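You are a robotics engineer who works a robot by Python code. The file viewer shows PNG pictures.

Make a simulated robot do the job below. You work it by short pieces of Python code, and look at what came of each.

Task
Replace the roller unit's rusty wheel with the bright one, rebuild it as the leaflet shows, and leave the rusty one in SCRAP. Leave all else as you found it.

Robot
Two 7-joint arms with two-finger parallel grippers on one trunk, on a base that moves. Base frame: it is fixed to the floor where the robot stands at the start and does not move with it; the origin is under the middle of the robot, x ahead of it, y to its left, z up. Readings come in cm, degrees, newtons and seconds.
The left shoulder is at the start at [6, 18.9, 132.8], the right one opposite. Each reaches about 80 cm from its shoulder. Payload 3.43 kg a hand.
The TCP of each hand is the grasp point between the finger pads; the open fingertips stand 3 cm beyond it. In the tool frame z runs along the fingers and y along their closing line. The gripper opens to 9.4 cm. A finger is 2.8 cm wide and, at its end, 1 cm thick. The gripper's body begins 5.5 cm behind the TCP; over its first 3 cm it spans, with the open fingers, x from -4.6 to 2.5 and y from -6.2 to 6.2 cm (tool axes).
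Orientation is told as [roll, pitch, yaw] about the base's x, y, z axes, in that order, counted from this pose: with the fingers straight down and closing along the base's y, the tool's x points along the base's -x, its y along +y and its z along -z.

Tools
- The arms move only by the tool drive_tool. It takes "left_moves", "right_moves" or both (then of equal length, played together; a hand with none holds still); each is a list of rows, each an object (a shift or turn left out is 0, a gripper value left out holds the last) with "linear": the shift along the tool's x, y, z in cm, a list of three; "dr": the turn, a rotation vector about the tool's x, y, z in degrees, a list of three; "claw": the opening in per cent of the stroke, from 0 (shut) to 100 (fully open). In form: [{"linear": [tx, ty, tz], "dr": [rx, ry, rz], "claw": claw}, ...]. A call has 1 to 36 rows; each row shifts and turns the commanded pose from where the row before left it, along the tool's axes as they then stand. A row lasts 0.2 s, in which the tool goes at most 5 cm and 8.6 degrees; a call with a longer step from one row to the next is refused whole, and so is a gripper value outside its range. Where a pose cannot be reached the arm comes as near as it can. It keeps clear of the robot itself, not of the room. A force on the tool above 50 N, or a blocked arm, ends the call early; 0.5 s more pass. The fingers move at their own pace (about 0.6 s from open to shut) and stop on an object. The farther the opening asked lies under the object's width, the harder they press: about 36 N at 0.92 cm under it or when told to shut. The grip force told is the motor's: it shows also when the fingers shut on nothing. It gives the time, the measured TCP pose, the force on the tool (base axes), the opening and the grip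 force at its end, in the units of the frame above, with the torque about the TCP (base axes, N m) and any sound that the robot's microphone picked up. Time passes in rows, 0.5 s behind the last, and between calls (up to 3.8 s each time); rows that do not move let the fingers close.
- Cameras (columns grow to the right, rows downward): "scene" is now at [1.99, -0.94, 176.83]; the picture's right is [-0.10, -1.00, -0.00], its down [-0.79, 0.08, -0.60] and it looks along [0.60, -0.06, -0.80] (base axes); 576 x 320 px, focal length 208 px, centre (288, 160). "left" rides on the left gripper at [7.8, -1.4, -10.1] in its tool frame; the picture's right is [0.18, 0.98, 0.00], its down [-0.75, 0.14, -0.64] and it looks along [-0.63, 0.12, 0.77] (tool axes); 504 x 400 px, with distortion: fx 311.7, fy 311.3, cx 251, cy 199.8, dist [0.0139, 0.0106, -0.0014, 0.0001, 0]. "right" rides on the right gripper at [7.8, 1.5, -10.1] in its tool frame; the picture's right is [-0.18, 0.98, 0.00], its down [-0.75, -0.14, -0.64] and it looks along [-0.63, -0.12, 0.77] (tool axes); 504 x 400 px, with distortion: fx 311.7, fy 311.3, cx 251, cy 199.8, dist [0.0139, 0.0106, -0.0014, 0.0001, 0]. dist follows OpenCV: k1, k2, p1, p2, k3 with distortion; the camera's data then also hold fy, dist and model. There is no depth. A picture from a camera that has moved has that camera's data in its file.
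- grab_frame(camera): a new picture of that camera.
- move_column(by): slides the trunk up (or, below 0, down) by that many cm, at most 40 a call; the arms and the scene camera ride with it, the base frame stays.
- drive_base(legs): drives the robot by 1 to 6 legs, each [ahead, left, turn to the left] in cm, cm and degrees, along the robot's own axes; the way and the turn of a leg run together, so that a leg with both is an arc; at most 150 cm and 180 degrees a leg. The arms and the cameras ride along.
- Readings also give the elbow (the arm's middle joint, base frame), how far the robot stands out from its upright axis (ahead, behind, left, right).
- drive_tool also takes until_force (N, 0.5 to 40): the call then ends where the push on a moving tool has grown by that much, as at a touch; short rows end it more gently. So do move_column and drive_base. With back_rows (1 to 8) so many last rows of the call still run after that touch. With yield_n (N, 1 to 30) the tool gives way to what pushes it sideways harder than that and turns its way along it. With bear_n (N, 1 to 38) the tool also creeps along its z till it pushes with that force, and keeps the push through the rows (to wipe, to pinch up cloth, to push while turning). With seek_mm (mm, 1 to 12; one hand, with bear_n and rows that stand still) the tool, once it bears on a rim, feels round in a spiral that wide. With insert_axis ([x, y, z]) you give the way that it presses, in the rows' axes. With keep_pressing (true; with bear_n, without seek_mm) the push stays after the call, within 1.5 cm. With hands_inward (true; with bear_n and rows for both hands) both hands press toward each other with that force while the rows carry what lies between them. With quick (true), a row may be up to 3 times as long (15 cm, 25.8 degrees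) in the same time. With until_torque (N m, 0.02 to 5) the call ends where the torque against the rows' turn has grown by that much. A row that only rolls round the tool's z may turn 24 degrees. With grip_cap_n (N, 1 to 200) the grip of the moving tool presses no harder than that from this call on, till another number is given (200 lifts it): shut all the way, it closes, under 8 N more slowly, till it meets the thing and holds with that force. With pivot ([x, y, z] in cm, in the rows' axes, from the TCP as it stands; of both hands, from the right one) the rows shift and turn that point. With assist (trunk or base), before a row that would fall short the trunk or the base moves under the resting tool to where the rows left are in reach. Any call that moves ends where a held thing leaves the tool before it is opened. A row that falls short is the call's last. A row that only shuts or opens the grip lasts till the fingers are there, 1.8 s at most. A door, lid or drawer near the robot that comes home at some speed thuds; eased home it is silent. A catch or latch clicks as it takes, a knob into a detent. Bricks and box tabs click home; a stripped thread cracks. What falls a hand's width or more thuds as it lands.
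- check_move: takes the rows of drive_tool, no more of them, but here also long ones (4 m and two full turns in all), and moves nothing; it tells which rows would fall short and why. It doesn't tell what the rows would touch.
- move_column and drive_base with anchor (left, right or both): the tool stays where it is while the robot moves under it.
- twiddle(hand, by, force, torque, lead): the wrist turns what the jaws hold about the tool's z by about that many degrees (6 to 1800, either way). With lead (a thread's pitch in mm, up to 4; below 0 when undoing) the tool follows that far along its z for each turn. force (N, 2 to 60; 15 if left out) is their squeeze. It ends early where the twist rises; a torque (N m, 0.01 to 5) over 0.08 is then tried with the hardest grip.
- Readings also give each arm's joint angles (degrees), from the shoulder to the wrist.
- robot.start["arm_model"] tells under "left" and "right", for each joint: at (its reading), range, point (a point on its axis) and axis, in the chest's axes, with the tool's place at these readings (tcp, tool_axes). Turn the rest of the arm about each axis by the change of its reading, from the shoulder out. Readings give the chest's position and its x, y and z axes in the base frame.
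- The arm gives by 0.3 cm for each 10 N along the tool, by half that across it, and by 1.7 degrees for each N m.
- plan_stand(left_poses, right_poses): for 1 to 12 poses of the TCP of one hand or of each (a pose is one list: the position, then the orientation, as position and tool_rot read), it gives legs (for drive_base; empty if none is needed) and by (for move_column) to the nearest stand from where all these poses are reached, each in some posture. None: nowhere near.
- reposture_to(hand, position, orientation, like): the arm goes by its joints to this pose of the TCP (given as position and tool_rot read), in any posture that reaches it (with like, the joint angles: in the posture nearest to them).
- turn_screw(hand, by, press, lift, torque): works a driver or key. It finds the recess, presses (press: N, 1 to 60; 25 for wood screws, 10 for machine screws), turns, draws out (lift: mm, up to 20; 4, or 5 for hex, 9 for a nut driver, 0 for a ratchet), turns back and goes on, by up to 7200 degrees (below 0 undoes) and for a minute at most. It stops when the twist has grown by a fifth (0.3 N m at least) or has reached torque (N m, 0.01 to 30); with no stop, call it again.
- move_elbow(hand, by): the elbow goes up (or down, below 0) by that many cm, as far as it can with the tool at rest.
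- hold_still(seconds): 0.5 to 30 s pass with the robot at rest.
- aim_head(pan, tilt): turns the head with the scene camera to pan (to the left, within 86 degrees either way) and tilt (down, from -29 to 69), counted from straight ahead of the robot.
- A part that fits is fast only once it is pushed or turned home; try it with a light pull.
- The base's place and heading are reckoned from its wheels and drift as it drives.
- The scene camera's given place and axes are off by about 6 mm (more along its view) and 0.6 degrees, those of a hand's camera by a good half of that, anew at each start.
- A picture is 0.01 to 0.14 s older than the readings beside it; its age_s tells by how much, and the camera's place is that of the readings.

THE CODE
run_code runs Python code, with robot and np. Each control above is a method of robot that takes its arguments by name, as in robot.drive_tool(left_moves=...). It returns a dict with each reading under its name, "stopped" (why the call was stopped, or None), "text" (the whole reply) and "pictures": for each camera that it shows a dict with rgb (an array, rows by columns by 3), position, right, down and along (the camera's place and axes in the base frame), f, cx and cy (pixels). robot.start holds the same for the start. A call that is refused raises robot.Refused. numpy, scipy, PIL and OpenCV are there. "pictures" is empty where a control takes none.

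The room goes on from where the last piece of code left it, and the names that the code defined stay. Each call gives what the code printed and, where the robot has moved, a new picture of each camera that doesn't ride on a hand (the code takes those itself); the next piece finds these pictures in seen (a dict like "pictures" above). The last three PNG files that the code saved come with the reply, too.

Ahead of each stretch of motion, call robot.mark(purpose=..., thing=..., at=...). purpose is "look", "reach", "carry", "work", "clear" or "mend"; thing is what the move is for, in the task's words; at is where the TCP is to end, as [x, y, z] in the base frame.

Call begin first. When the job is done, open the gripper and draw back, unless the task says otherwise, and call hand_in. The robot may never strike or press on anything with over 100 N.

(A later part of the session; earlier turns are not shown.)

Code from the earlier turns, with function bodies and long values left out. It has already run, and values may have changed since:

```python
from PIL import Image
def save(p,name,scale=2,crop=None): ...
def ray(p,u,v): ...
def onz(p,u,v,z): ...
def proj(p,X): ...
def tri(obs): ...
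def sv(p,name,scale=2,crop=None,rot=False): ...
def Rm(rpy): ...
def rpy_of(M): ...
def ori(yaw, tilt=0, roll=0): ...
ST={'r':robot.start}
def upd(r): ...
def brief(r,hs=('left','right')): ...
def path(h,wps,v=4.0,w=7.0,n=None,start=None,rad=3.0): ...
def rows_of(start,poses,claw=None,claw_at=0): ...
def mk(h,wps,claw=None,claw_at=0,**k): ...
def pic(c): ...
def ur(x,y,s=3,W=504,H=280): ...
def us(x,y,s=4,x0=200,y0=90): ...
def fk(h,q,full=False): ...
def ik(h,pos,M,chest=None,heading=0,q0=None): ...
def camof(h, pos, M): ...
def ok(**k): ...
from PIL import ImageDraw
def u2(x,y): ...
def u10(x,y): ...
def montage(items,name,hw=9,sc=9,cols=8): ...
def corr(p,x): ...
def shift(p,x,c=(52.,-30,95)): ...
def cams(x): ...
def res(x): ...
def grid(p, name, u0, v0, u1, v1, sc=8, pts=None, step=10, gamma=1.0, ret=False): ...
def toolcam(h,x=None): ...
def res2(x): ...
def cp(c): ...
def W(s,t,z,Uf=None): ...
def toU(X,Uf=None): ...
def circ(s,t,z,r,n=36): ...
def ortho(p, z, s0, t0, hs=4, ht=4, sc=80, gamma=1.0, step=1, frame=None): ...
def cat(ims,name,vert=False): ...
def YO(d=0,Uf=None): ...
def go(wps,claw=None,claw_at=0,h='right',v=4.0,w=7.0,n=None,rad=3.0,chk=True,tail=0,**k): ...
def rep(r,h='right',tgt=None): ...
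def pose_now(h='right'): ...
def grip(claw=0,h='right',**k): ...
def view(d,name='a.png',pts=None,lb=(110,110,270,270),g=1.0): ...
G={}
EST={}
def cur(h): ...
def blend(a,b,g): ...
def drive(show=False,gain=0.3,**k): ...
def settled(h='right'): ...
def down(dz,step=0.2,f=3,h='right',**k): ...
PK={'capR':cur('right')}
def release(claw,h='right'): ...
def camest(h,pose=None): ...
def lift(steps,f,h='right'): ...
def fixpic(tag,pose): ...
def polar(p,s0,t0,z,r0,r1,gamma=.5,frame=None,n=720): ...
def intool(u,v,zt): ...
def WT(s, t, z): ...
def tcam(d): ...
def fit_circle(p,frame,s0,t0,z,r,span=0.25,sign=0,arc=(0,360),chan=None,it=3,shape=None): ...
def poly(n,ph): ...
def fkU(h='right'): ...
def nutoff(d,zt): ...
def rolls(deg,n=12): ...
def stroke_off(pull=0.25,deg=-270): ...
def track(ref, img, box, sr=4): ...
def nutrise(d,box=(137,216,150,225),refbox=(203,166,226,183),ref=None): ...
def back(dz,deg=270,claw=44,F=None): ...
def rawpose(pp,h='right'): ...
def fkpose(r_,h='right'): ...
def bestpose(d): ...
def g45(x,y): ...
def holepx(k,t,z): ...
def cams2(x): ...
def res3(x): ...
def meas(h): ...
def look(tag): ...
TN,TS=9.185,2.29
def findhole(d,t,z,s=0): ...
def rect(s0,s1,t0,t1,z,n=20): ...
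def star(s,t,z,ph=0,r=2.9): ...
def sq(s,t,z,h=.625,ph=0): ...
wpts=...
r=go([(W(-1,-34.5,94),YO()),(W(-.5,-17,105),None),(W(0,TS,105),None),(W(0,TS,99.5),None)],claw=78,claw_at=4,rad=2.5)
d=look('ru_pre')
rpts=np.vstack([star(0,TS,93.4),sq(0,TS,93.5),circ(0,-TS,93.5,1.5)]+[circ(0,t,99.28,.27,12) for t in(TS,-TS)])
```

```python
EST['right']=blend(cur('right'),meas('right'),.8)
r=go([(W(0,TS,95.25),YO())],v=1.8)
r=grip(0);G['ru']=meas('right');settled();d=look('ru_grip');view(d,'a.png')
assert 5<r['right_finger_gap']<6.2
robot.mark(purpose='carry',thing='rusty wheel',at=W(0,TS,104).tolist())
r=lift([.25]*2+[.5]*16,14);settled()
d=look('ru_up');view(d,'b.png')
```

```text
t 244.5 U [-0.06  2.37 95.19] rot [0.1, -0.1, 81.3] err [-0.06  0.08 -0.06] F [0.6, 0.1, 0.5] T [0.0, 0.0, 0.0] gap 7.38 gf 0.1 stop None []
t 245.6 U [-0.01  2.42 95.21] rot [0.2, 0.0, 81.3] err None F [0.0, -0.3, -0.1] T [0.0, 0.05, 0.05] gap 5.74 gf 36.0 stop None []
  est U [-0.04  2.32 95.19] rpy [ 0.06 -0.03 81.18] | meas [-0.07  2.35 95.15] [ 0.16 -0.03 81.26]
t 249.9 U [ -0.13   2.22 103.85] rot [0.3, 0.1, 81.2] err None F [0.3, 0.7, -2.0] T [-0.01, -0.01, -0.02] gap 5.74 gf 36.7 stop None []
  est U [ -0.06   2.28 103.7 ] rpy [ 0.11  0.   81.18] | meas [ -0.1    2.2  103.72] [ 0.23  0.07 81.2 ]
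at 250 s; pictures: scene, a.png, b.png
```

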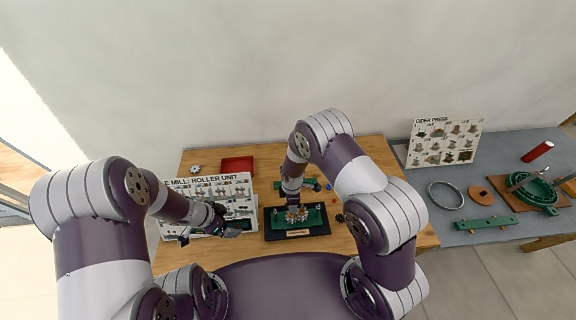

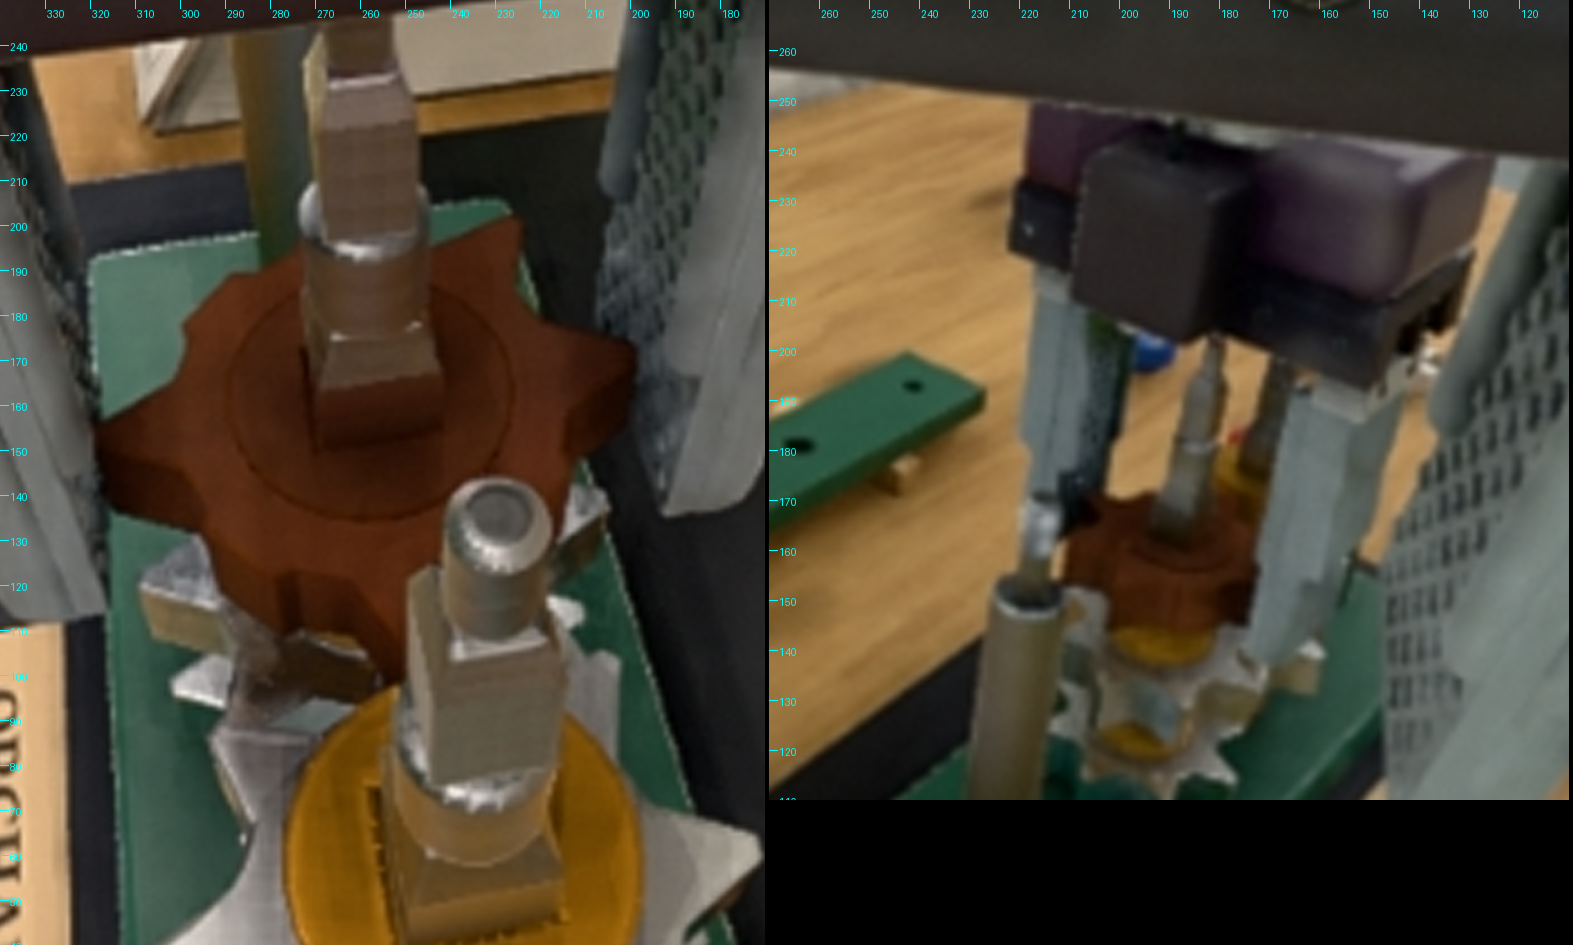

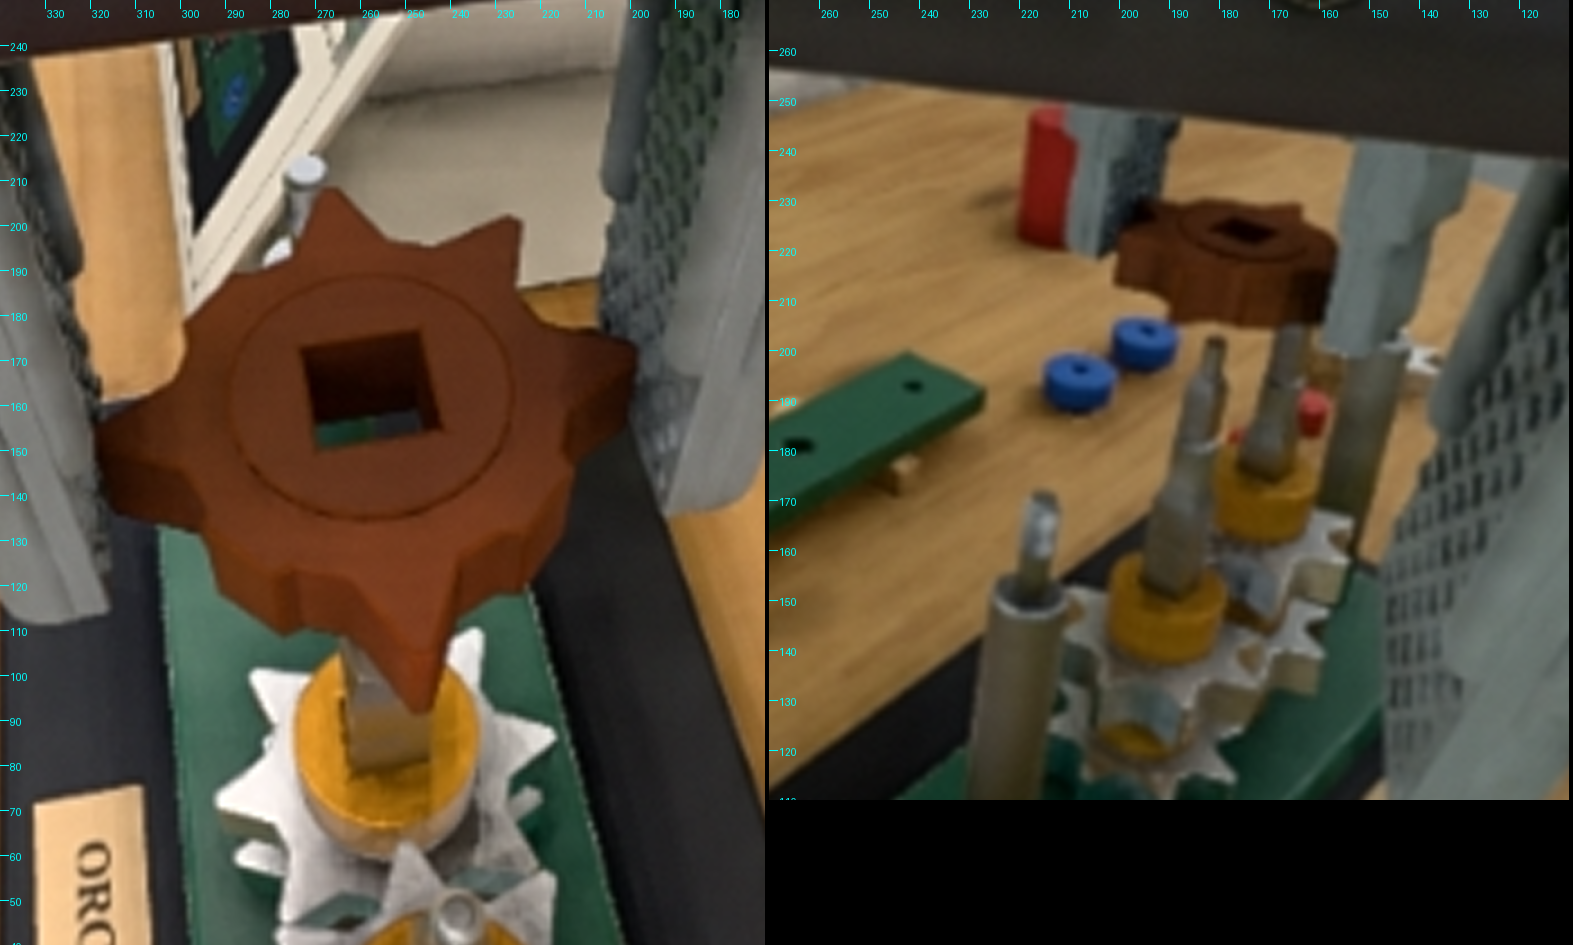

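```python
robot.mark(purpose='carry',thing='rusty wheel',at=W(33,31,85.8).tolist())
r=go([(W(-1,-1,108),YO(-12)),(W(-10,-20,113),YO(-90))],w=7.5);settled();print(r['right_joint angles'],r['stands out'],r['robot x, y, heading'])
d=look('before_trip');S5=pic('scene')
B0=np.array(r['robot x, y, heading']);print(toU(np.array([B0[0],B0[1],0])))
for n,(u,v) in dict(wheel=(195,168.5),trayFL=(221.5,157),trayFR=(253,155.5),trayNR=(254,169),tabFL=(184,148),tabFR=(383,134)).items(): print(n,toU(onz(S5,u,v,83.7 if n=='wheel' else 85.8 if 'tray' in n else 82.1)).round(1))
sv(d['right'],'r.png',3,(0,0,504,280),True);sv(S5,'s.png',8,(160,125,290,215))
```

```text
t 253.4 U [-10.23 -20.17 113.07] rot [0.0, 0.0, -9.1] err [-0.23 -0.17  0.07] F [-0.3, 0.0, -1.6] T [0.02, -0.01, 0.01] gap 5.74 gf 36.5 stop None []
  est U [-10.07 -20.04 113.02] rpy [-0.01 -0.   -8.95] | meas [-10.25 -20.15 113.05] [-0.03 -0.02 -9.07]
[20.8, 0.0, 41.6, 123.0, 0.1, 15.3, -21.0] [36.2, 25.9, 29.5, 32.1] [16.55, -16.64, -9.0]
[-38.35093042   6.96918041   0.        ]
wheel [34.  50.5 83.7]
trayFL [38.9 36.1 85.8]
trayFR [38.1 18.6 85.8]
trayNR [28.8 18.1 85.8]
tabFL [51.3 60.3 82.1]
tabFR [ 50.1 -63.1  82.1]
at 253 s; pictures: scene, r.png, s.png
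```

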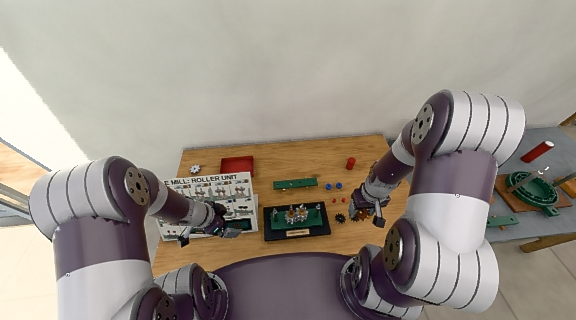

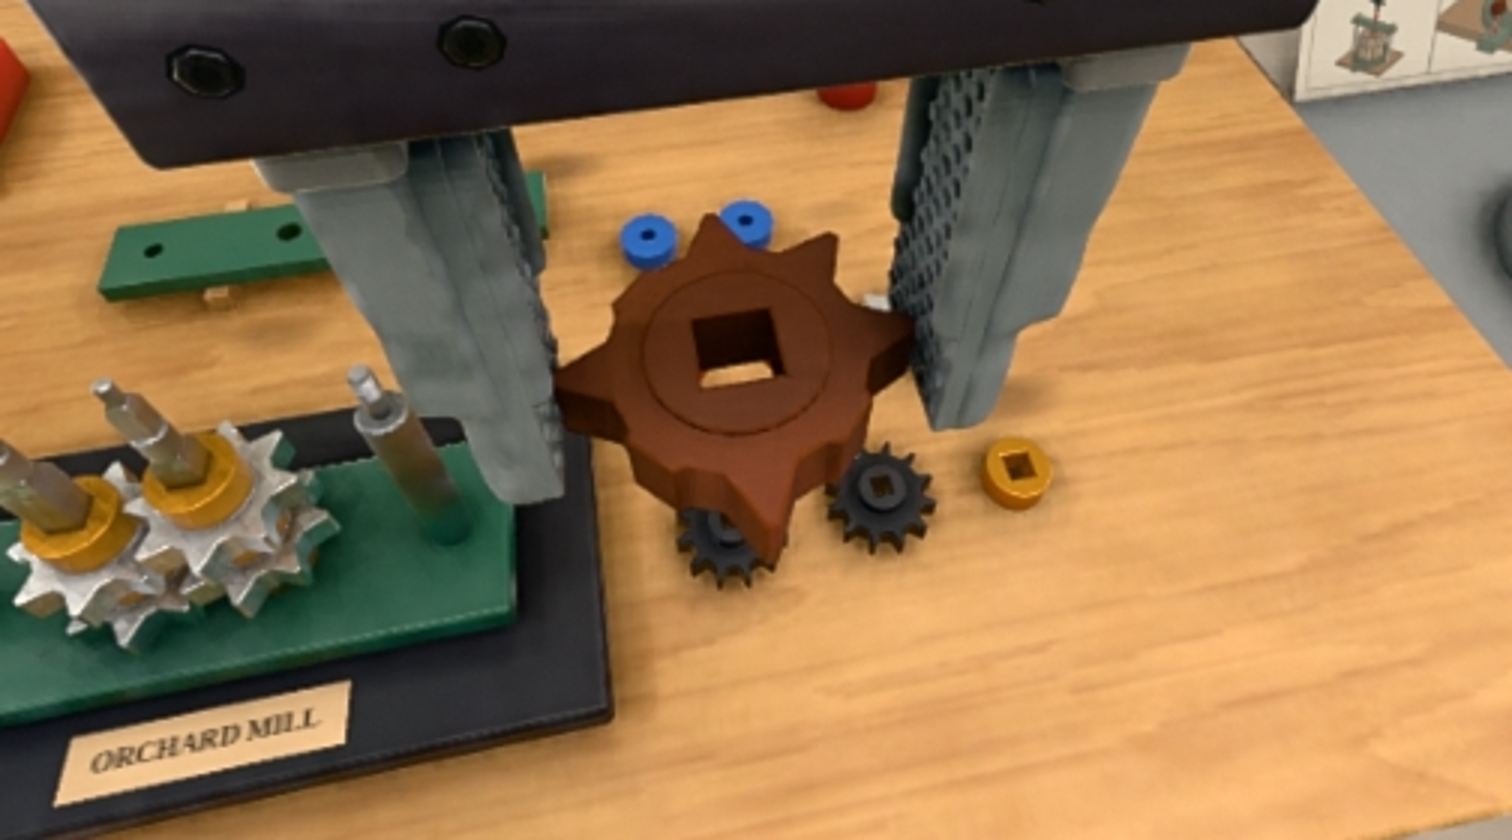

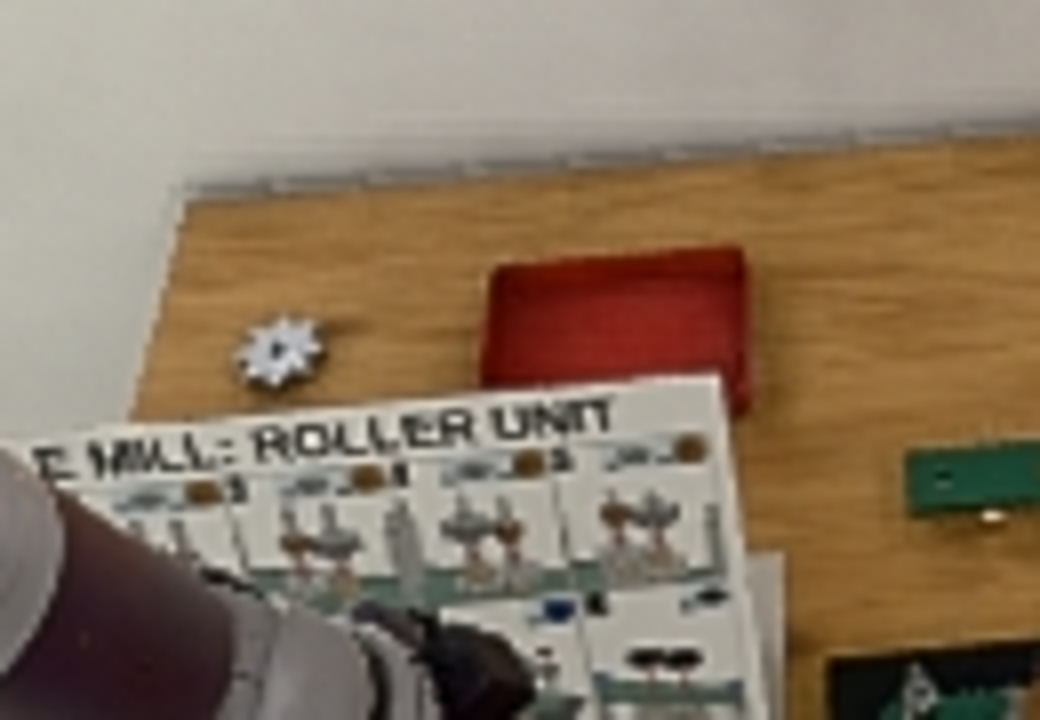

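```python
r=upd(robot.drive_base(legs=[[-10,20,0],[-1.5,67,0]]));EST.clear();brief(r)
B=np.array(r['robot x, y, heading']);print(B,toU(np.array([B[0],B[1],0])))
S6=pic('scene');L6=cp('left');R6=cp('right')
pp=proj(S6,np.vstack([W(np.linspace(-30,32,15),t,0) for t in(70,118)]+[W(np.linspace(-16.7,51,15),60.4,82.1)]))
im=Image.fromarray(S6['rgb']).resize((1728,960),Image.BICUBIC);dr=ImageDraw.Draw(im)
for u,v in pp: dr.ellipse([3*u-2,3*v-2,3*u+2,3*v+2],fill=(255,0,255))
im.save('s.png');sv(R6,'r.png',2,(0,0,504,280),True)
```

```text
left pos [53.07, 84.18, 109.91] rot [-0.1, -22.1, -68.0] F [0.3, 0.3, -0.5] T [-0.01, 0.03, -0.01] gap 9.42 gf 0.0 q [16.2, -17.9, 75.1, 107.7, 68.9, 23.1, -140.3]
right pos [43.58, 39.78, 112.98] rot [0.1, 0.0, -9.7] F [-0.4, 0.0, -1.5] T [-0.02, 0.01, 0.02] gap 5.74 gf 36.2 q [20.8, 0.0, 41.6, 123.0, 0.1, 15.3, -21.1]
t 258.6 chest [20.48, 71.5, 133.3] stopped None []
[ 20.52  71.84 -10.1 ] [-48.11750473  94.99806956   0.        ]
at 259 s; pictures: scene, s.png, r.png
```

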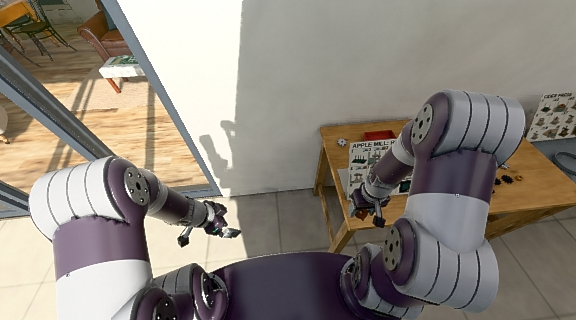

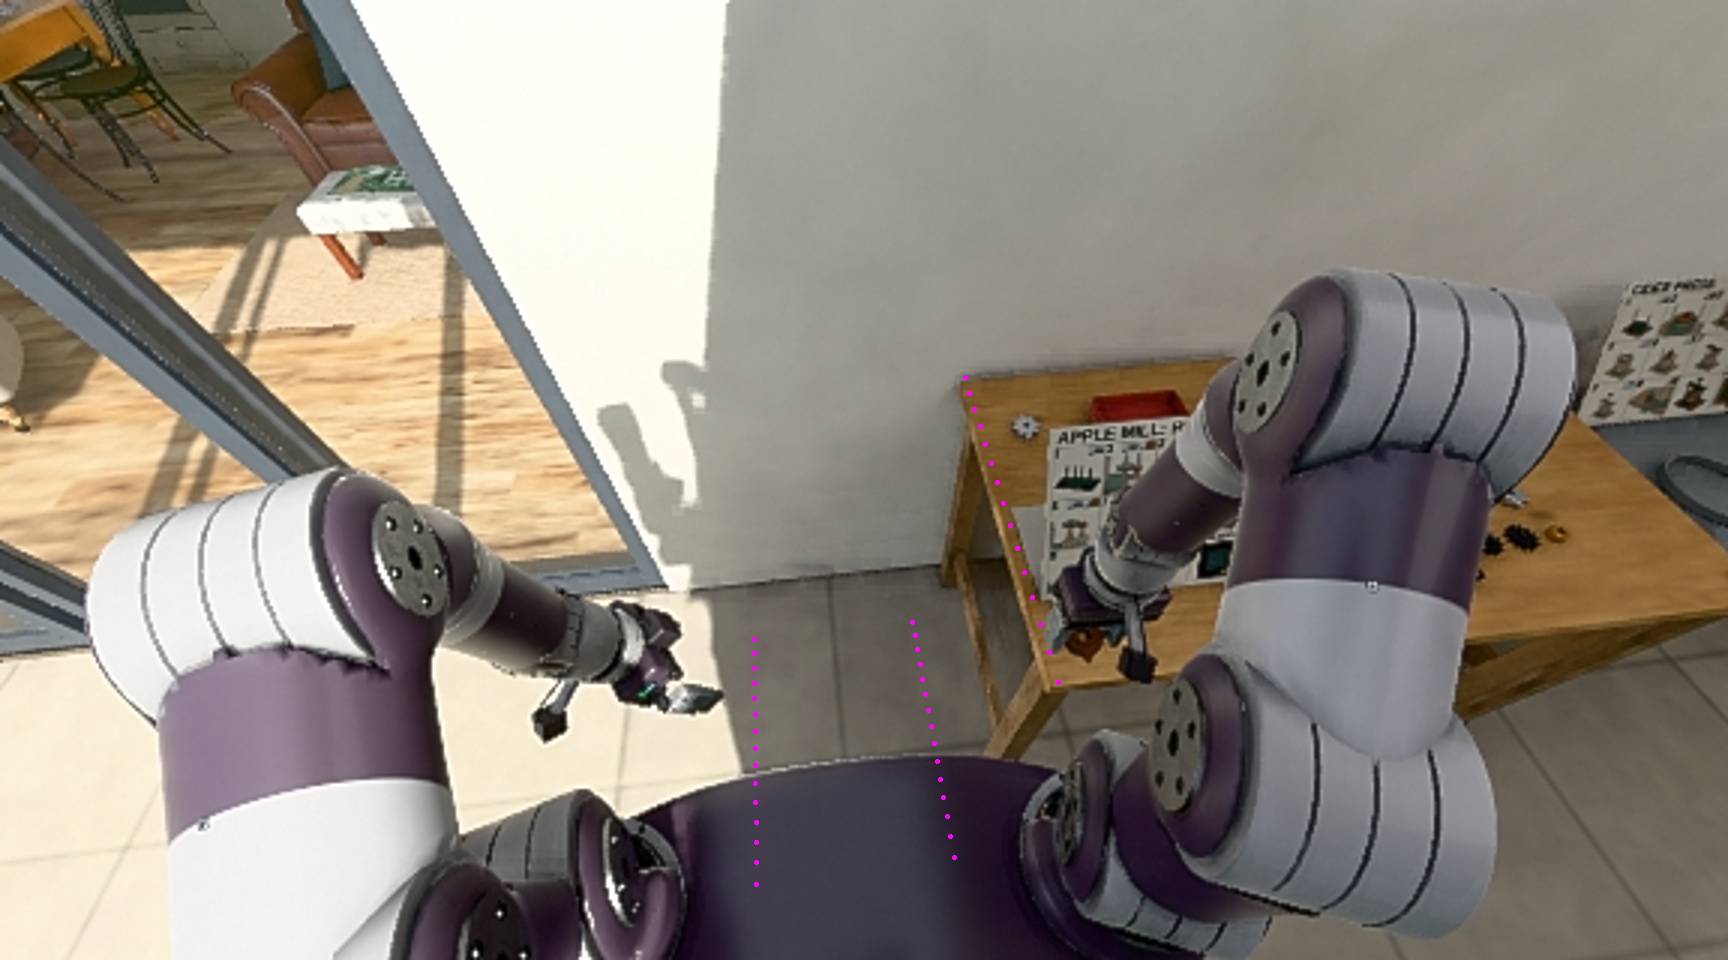

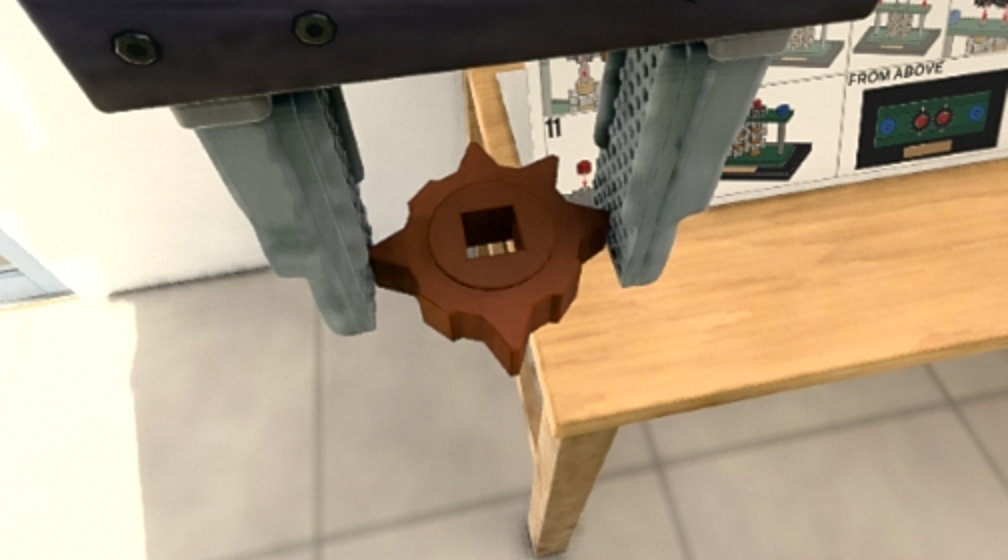

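```python
r=upd(robot.drive_base(legs=[[53.5,0.5,0]]));EST.clear();brief(r)
B=np.array(r['robot x, y, heading']);print(B,toU(np.array([B[0],B[1],0])))
S7=pic('scene');d=look('end0')
pts7=np.vstack([rect(26.5,38.5,18.5,36,85.8,8),circ(34,50.5,83.7,2.9,12),W(np.linspace(-16.7,51,15),60.4,82.1)])
grid(S7,'s.png',280,120,480,300,6,proj(S7,pts7));Image.open('s.png').rotate(180).save('s.png')
grid(d['right'],'r.png',0,0,504,260,3,proj(d['right'],pts7))
```

```text
left pos [105.83, 75.1, 109.95] rot [-0.1, -22.2, -68.5] F [1.1, -0.2, -0.1] T [0.01, 0.03, 0.0] gap 9.42 gf 0.1 q [16.2, -17.8, 75.1, 107.7, 68.9, 23.0, -140.3]
right pos [95.83, 30.71, 113.07] rot [0.0, 0.0, -10.2] F [0.4, 0.4, -1.0] T [0.01, 0.06, -0.02] gap 5.74 gf 36.3 q [20.7, 0.0, 41.6, 123.0, 0.1, 15.3, -21.0]
t 262.2 chest [73.08, 62.63, 133.24] stopped None []
[ 72.86  62.6  -10.6 ] [ 5.02183861 93.96686202  0.        ]
at 262 s; pictures: scene, s.png, r.png
```

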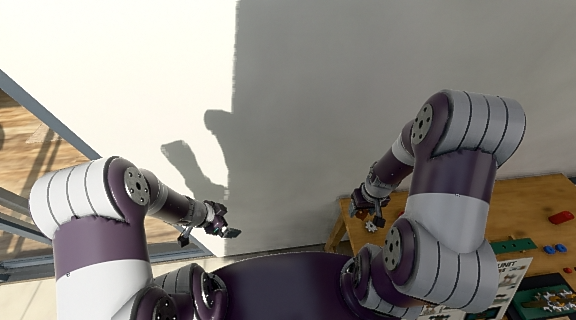

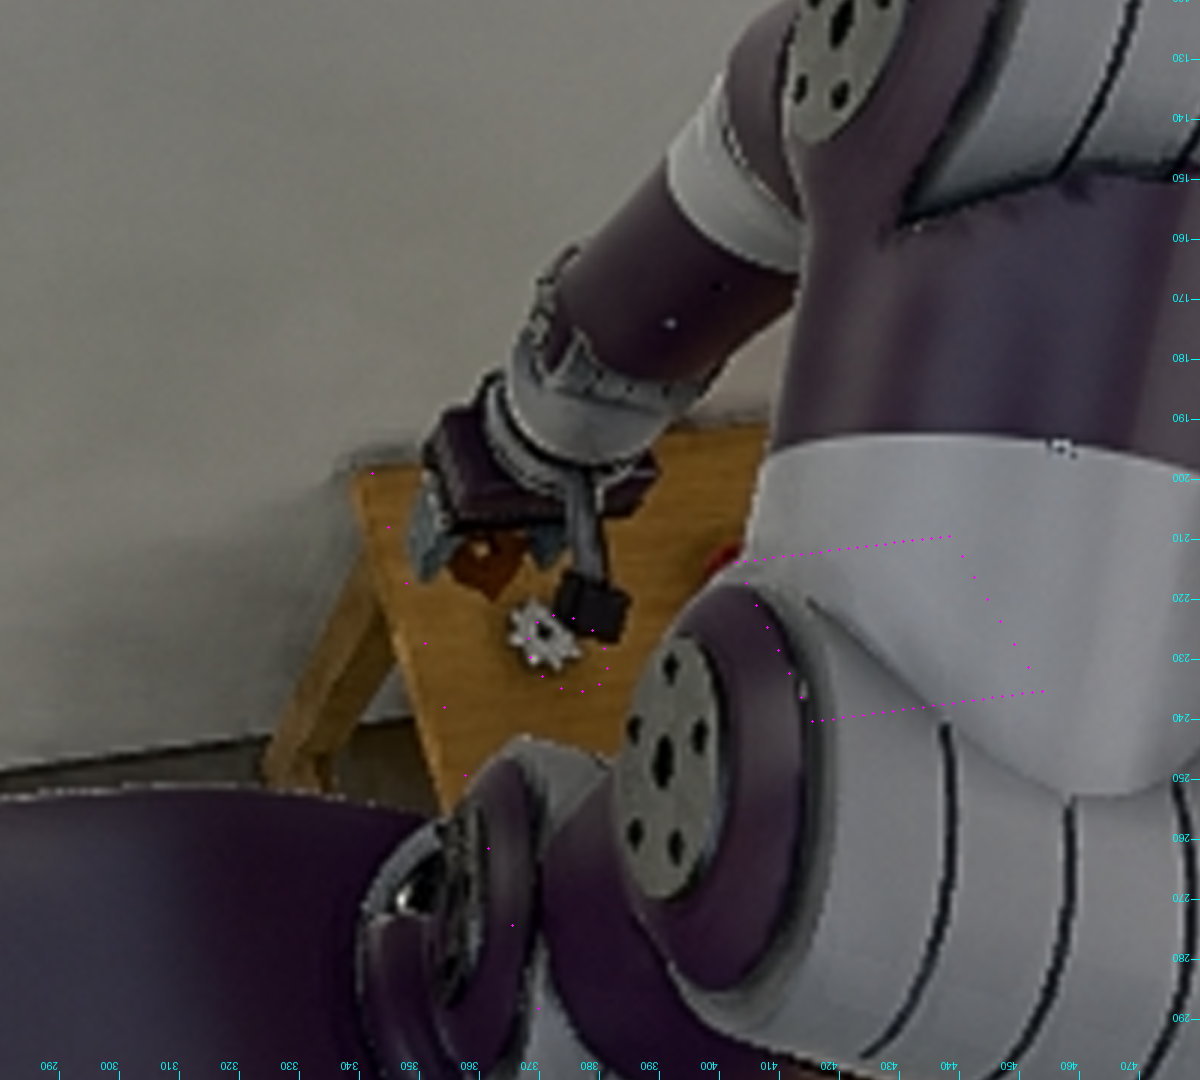

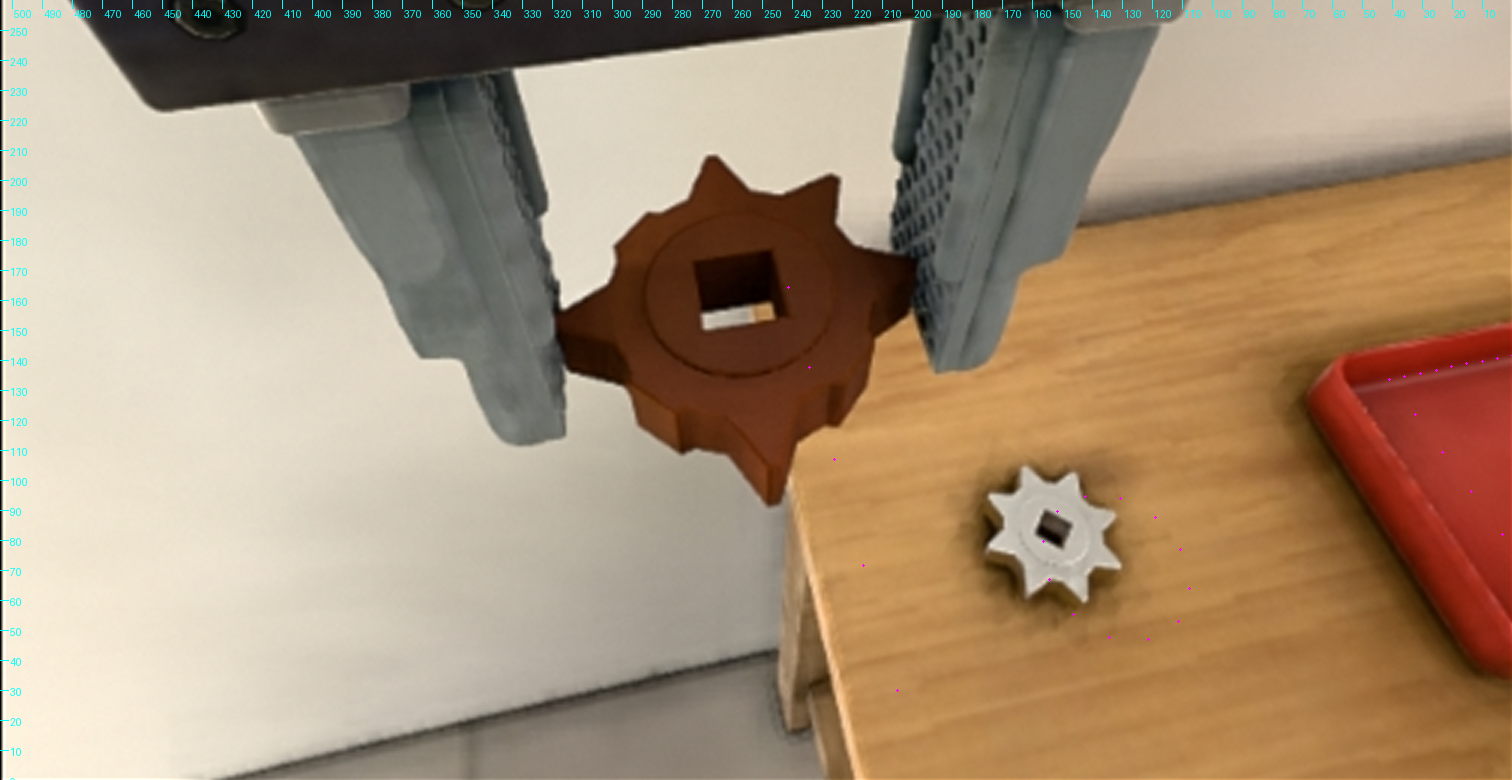

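```python
q=d['right']
def g3(x,y): return (504-x/3,260-y/3)
for n,(x,y,z) in dict(wheel=(1054,528,83.7),trayFL=(1335,356,85.8),trayNL=(1505,660,85.8),trayF=(1510,326,85.8)).items(): print(n,toU(onz(q,*g3(x,y),z)).round(2))
c=toU(onz(q,*g3(1054,528),83.7))
cat([ortho(q,83.62,c[0],c[1],4,4,90),ortho(q,85.8,34,38,10,10,36,step=2)],'a.png');
tips=[(1025,466),(1076,474),(1115,514),(1121,566),(1085,601),(1029,597),(987,549),(989,495)]
T=np.array([toU(onz(q,*g3(*t),83.62)) for t in tips]);c=T.mean(0);print(c,np.hypot(*(T-c)[:,:2].T).round(2),np.degrees(np.arctan2((T-c)[:,1],(T-c)[:,0])).round(1))
```

```text
wheel [35.89 52.37 83.7 ]
trayFL [40.01 37.64 85.8 ]
trayNL [27.7  39.12 85.8 ]
trayF [39.84 28.97 85.8 ]
[35.8054688  52.43407752 83.62      ] [2.91 2.91 2.88 2.87 2.87 3.04 3.   2.89] [   1.2  -43.3  -87.2 -131.2 -177.4  138.4   92.7   46.2]
at 262 s; pictures: a.png
```

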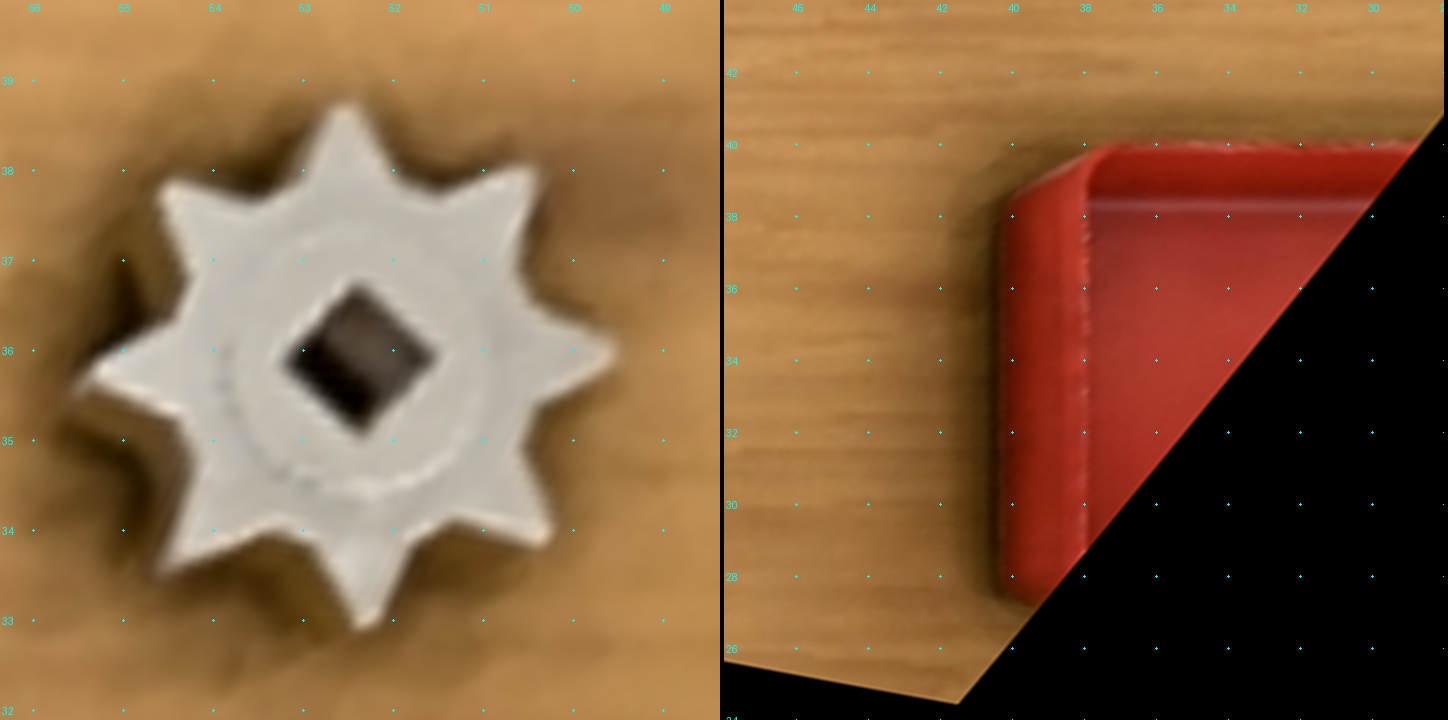

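```python
robot.mark(purpose='carry',thing='rusty wheel into SCRAP',at=W(33.7,30.5,85.8).tolist())
r=go([(W(33.5,45,104),YO(-90)),(W(33.7,30.5,96),None),(W(33.7,30.5,90.5),None)]);settled()
d=look('scrap_pre')
grid(d['right'],'r.png',0,0,504,260,3,proj(d['right'],np.vstack([rect(27.3,40,20.5,37.9,85.8,8),circ(33.7,30.5,82.4,2.9)])))
```

```text
t 265.4 U [33.58 30.47 90.46] rot [0.1, 0.2, -9.2] err [-0.12 -0.03 -0.04] F [-0.5, 0.2, -2.9] T [0.02, -0.04, 0.0] gap 5.74 gf 35.8 stop None []
  est U [33.65 30.52 90.5 ] rpy [ 0.03  0.05 -8.96] | meas [33.55 30.56 90.49] [ 0.11  0.16 -9.1 ]
at 265 s; pictures: scene, r.png
```

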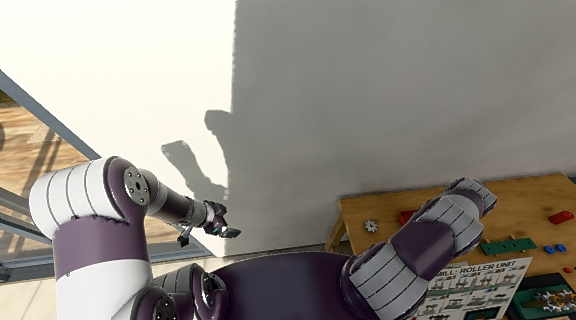

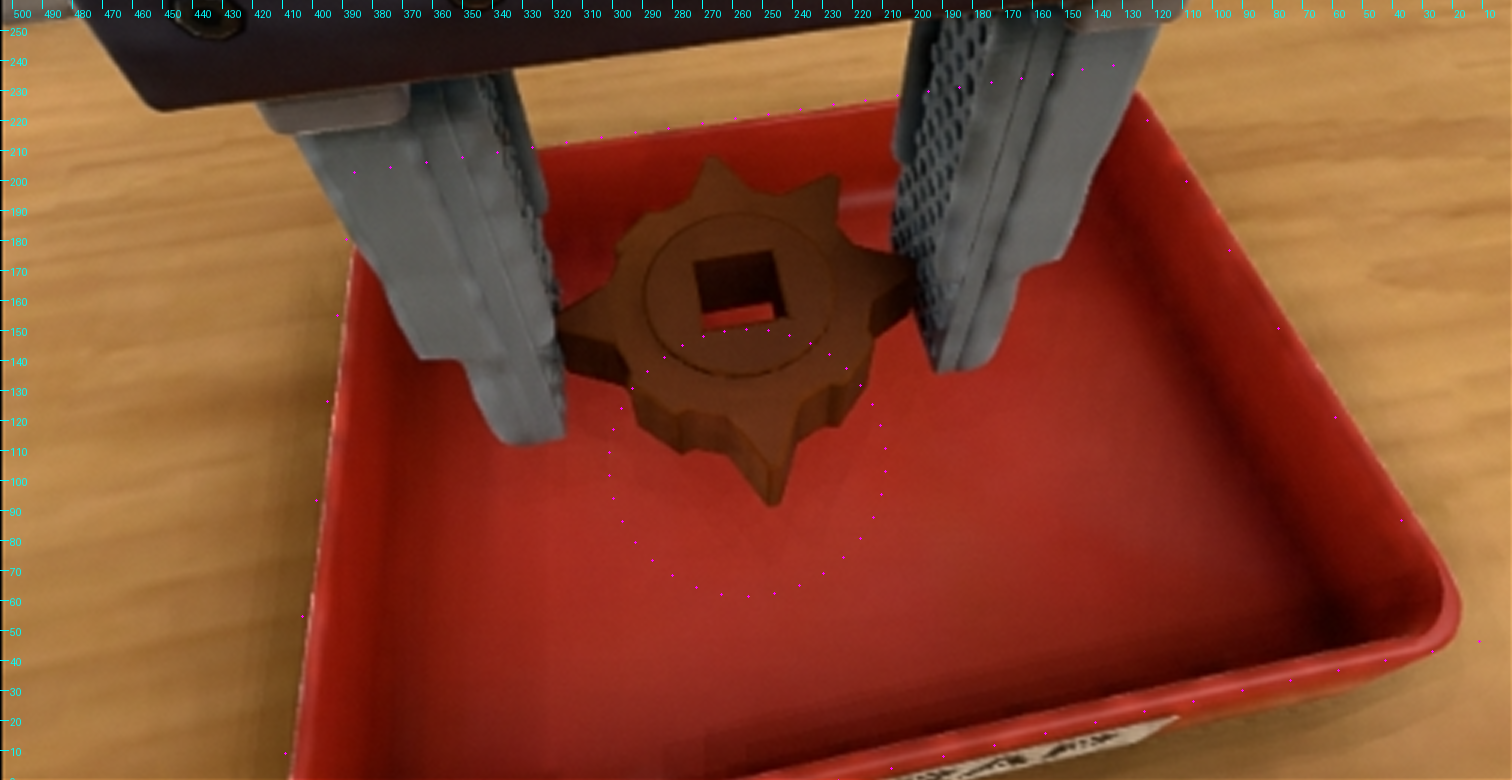

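```python
r=go([(W(33.7,30.3,86.7),None)],v=2)
r=down(1.8,0.2,3);assert r['stopped']
robot.mark(purpose='clear',thing='rusty wheel',at=W(33.7,30.3,92).tolist())
release(78);d=look('scrap_rel');grid(d['right'],'a.png',0,0,504,260,2)
BW=np.array([35.85,52.4]);PH=2.2
robot.mark(purpose='reach',thing='bright wheel',at=W(*BW,85.4).tolist())
r=go([(W(33.7,30.3,93.5),None),(W(*BW,93.5),YO(PH-67.5)),(W(*BW,88.5),None)],rad=2.2);settled();print(r['right_joint angles'])
d=look('bw_pre')
grid(d['right'],'b.png',150,40,370,250,5,proj(d['right'],np.vstack([star(*BW,83.6,PH),sq(*BW,83.7,ph=PH+45)])))
```

```text
t 267.4 U [33.78 30.36 86.82] rot [0.1, 0.2, -9.2] err [0.08 0.06 0.12] F [-0.4, -0.9, -1.5] T [0.02, 0.0, 0.01] gap 5.74 gf 35.9 stop None []
t 269.4 U [33.63 30.47 85.59] rot [0.1, 0.2, -9.2] err None F [0.0, -0.2, -0.1] T [-0.04, 0.0, 0.0] gap 5.74 gf 36.0 stop stopped in row 8 (right hand): the force on the tool changed by as much as was asked; the commanded pose now lies on the row's line, as far along as the tool got ["stopped in row 8 (right hand): the force on the tool changed by as much as was asked; the commanded pose now lies on the row's line, as far along as the tool got"]
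  est U [33.68 30.48 85.53] rpy [ 0.09  0.15 -9.15] | meas [33.68 30.48 85.53] [ 0.09  0.15 -9.15]
t 269.9 U [33.7  30.45 85.59] rot [0.2, 0.3, -9.2] err None F [0.1, -0.1, -0.5] T [0.02, -0.03, 0.03] gap 7.33 gf 0.0 stop None []
t 272.9 U [35.69 52.55 88.55] rot [-0.4, -0.2, 16.3] err [-0.16  0.15  0.05] F [0.7, 0.1, -0.7] T [0.02, 0.02, -0.02] gap 7.33 gf 0.0 stop None []
  est U [35.8  52.41 88.51] rpy [-0.11 -0.07 15.97] | meas [35.7  52.43 88.54] [-0.38 -0.22 16.35]
[40.4, 56.3, 44.2, 75.2, 1.5, 3.8, -68.5]
at 273 s; pictures: scene, a.png, b.png
```

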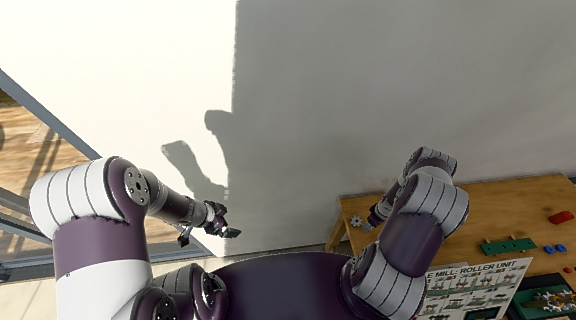

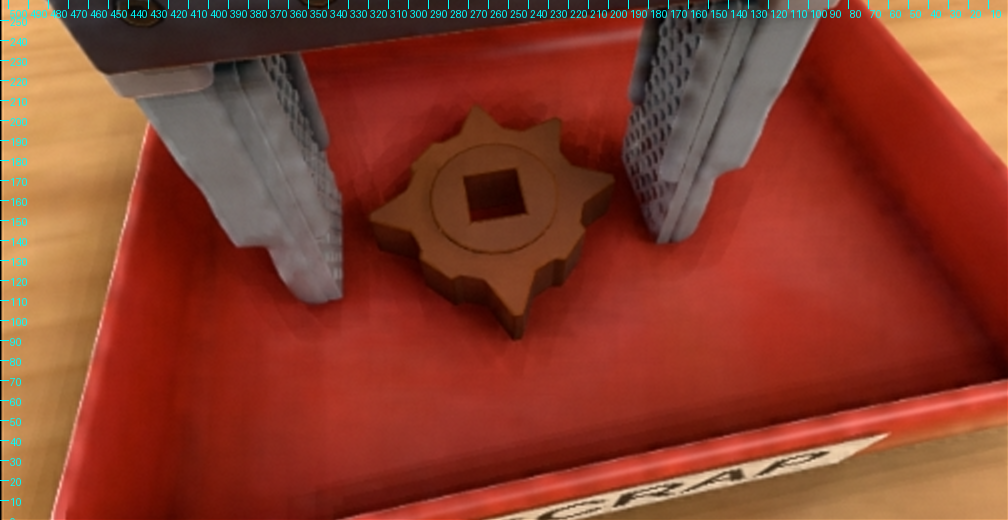

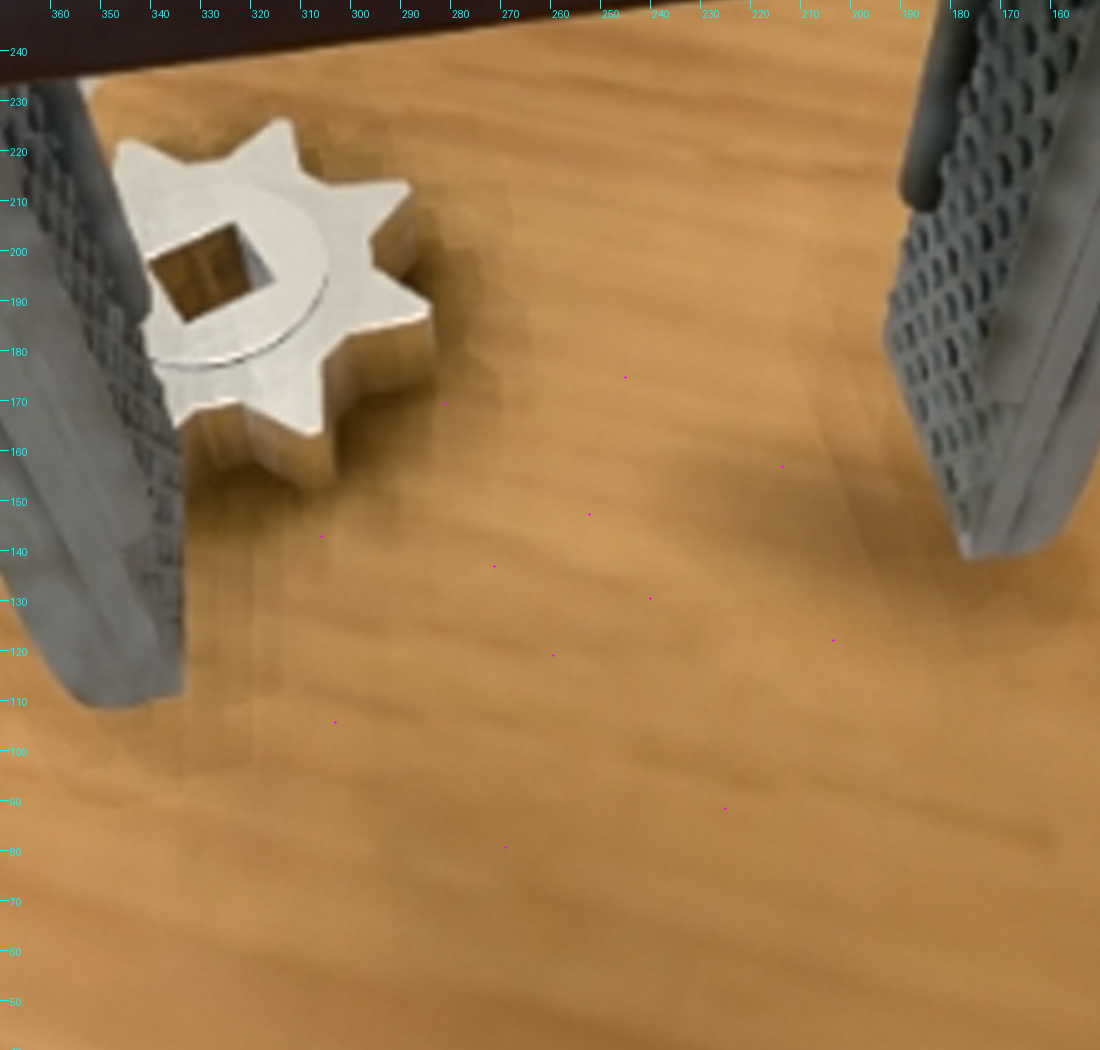

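```python
q=d['right'];S8=pic('scene')
def g5(x,y): return (370-x/5,250-y/5)
hc=[(147,262),(234,222),(274,281),(186,324)]
H=np.array([toU(onz(q,*g5(*t),83.7)) for t in hc]);c=H.mean(0);print(c,np.hypot(*(H-c)[:,:2].T).round(2),np.degrees(np.arctan2((H-c)[:,1],(H-c)[:,0])).round(1))
tips=[(121,139),(284,118),(409,184),(431,308),(315,433)]
T=np.array([toU(onz(q,*g5(*t),83.62)) for t in tips]);print(np.hypot(*(T-c)[:,:2].T).round(2),np.degrees(np.arctan2((T-c)[:,1],(T-c)[:,0])).round(1))
a=Image.fromarray(S7['rgb']).crop((320,180,440,270)).resize((720,540),Image.BICUBIC);b=Image.fromarray(S8['rgb']).crop((320,180,440,270)).resize((720,540),Image.BICUBIC)
cat([a,b],'a.png');grid(q,'b.png',0,0,504,260,3)
print(ST['r']['text'])
```

```text
[38.93419615 58.03676849 83.7       ] [0.85 0.86 0.85 0.86] [  94.1    2.9  -85.8 -176.6]
[2.93 2.91 2.89 2.9  2.89] [  48.6    3.5  -41.7  -85.8 -131.6]
t: 272.9
left_position: [105.77, 74.96, 109.85]
left_tool_rot: [0.0, -22.2, -68.5]
left_ft_force: [0.0, 0.1, 0.4]
left_torque: [-0.04, 0.0, 0.03]
left_finger_gap: 9.42
left_gripper_force: 0.1
left_joint angles: [16.2, -17.9, 75.1, 107.7, 68.9, 23.0, -140.3]
left_elbow: [92.24, 81.19, 154.31]
right_position: [96.75, 16.94, 88.55]
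right_tool_rot: [-0.4, -0.2, 16.3]
right_ft_force: [0.7, 0.1, -0.7]
right_torque: [0.02, 0.02, -0.02]
right_finger_gap: 7.33
right_gripper_force: 0.0
right_joint angles: [40.4, 56.3, 44.2, 75.2, 1.5, 3.8, -68.5]
right_elbow: [93.07, 21.01, 135.58]
right joints allow a turn about the tool's z of: [360.0, -270.0]
trunk travel left (down, up): [-90.5, 8.5]
robot x, y, heading: [72.86, 62.6, -10.6]
stands out: [37.1, 24.9, 29.4, 46.2]
chest position: [72.95, 62.62, 133.34]
chest axes: [[0.9835, -0.1809, -0.0009], [0.1809, 0.9835, 0.0006], [0.0008, -0.0008, 1.0]]
head pan, tilt: [-5.6, 52.7]
at 273 s; pictures: a.png, b.png
```

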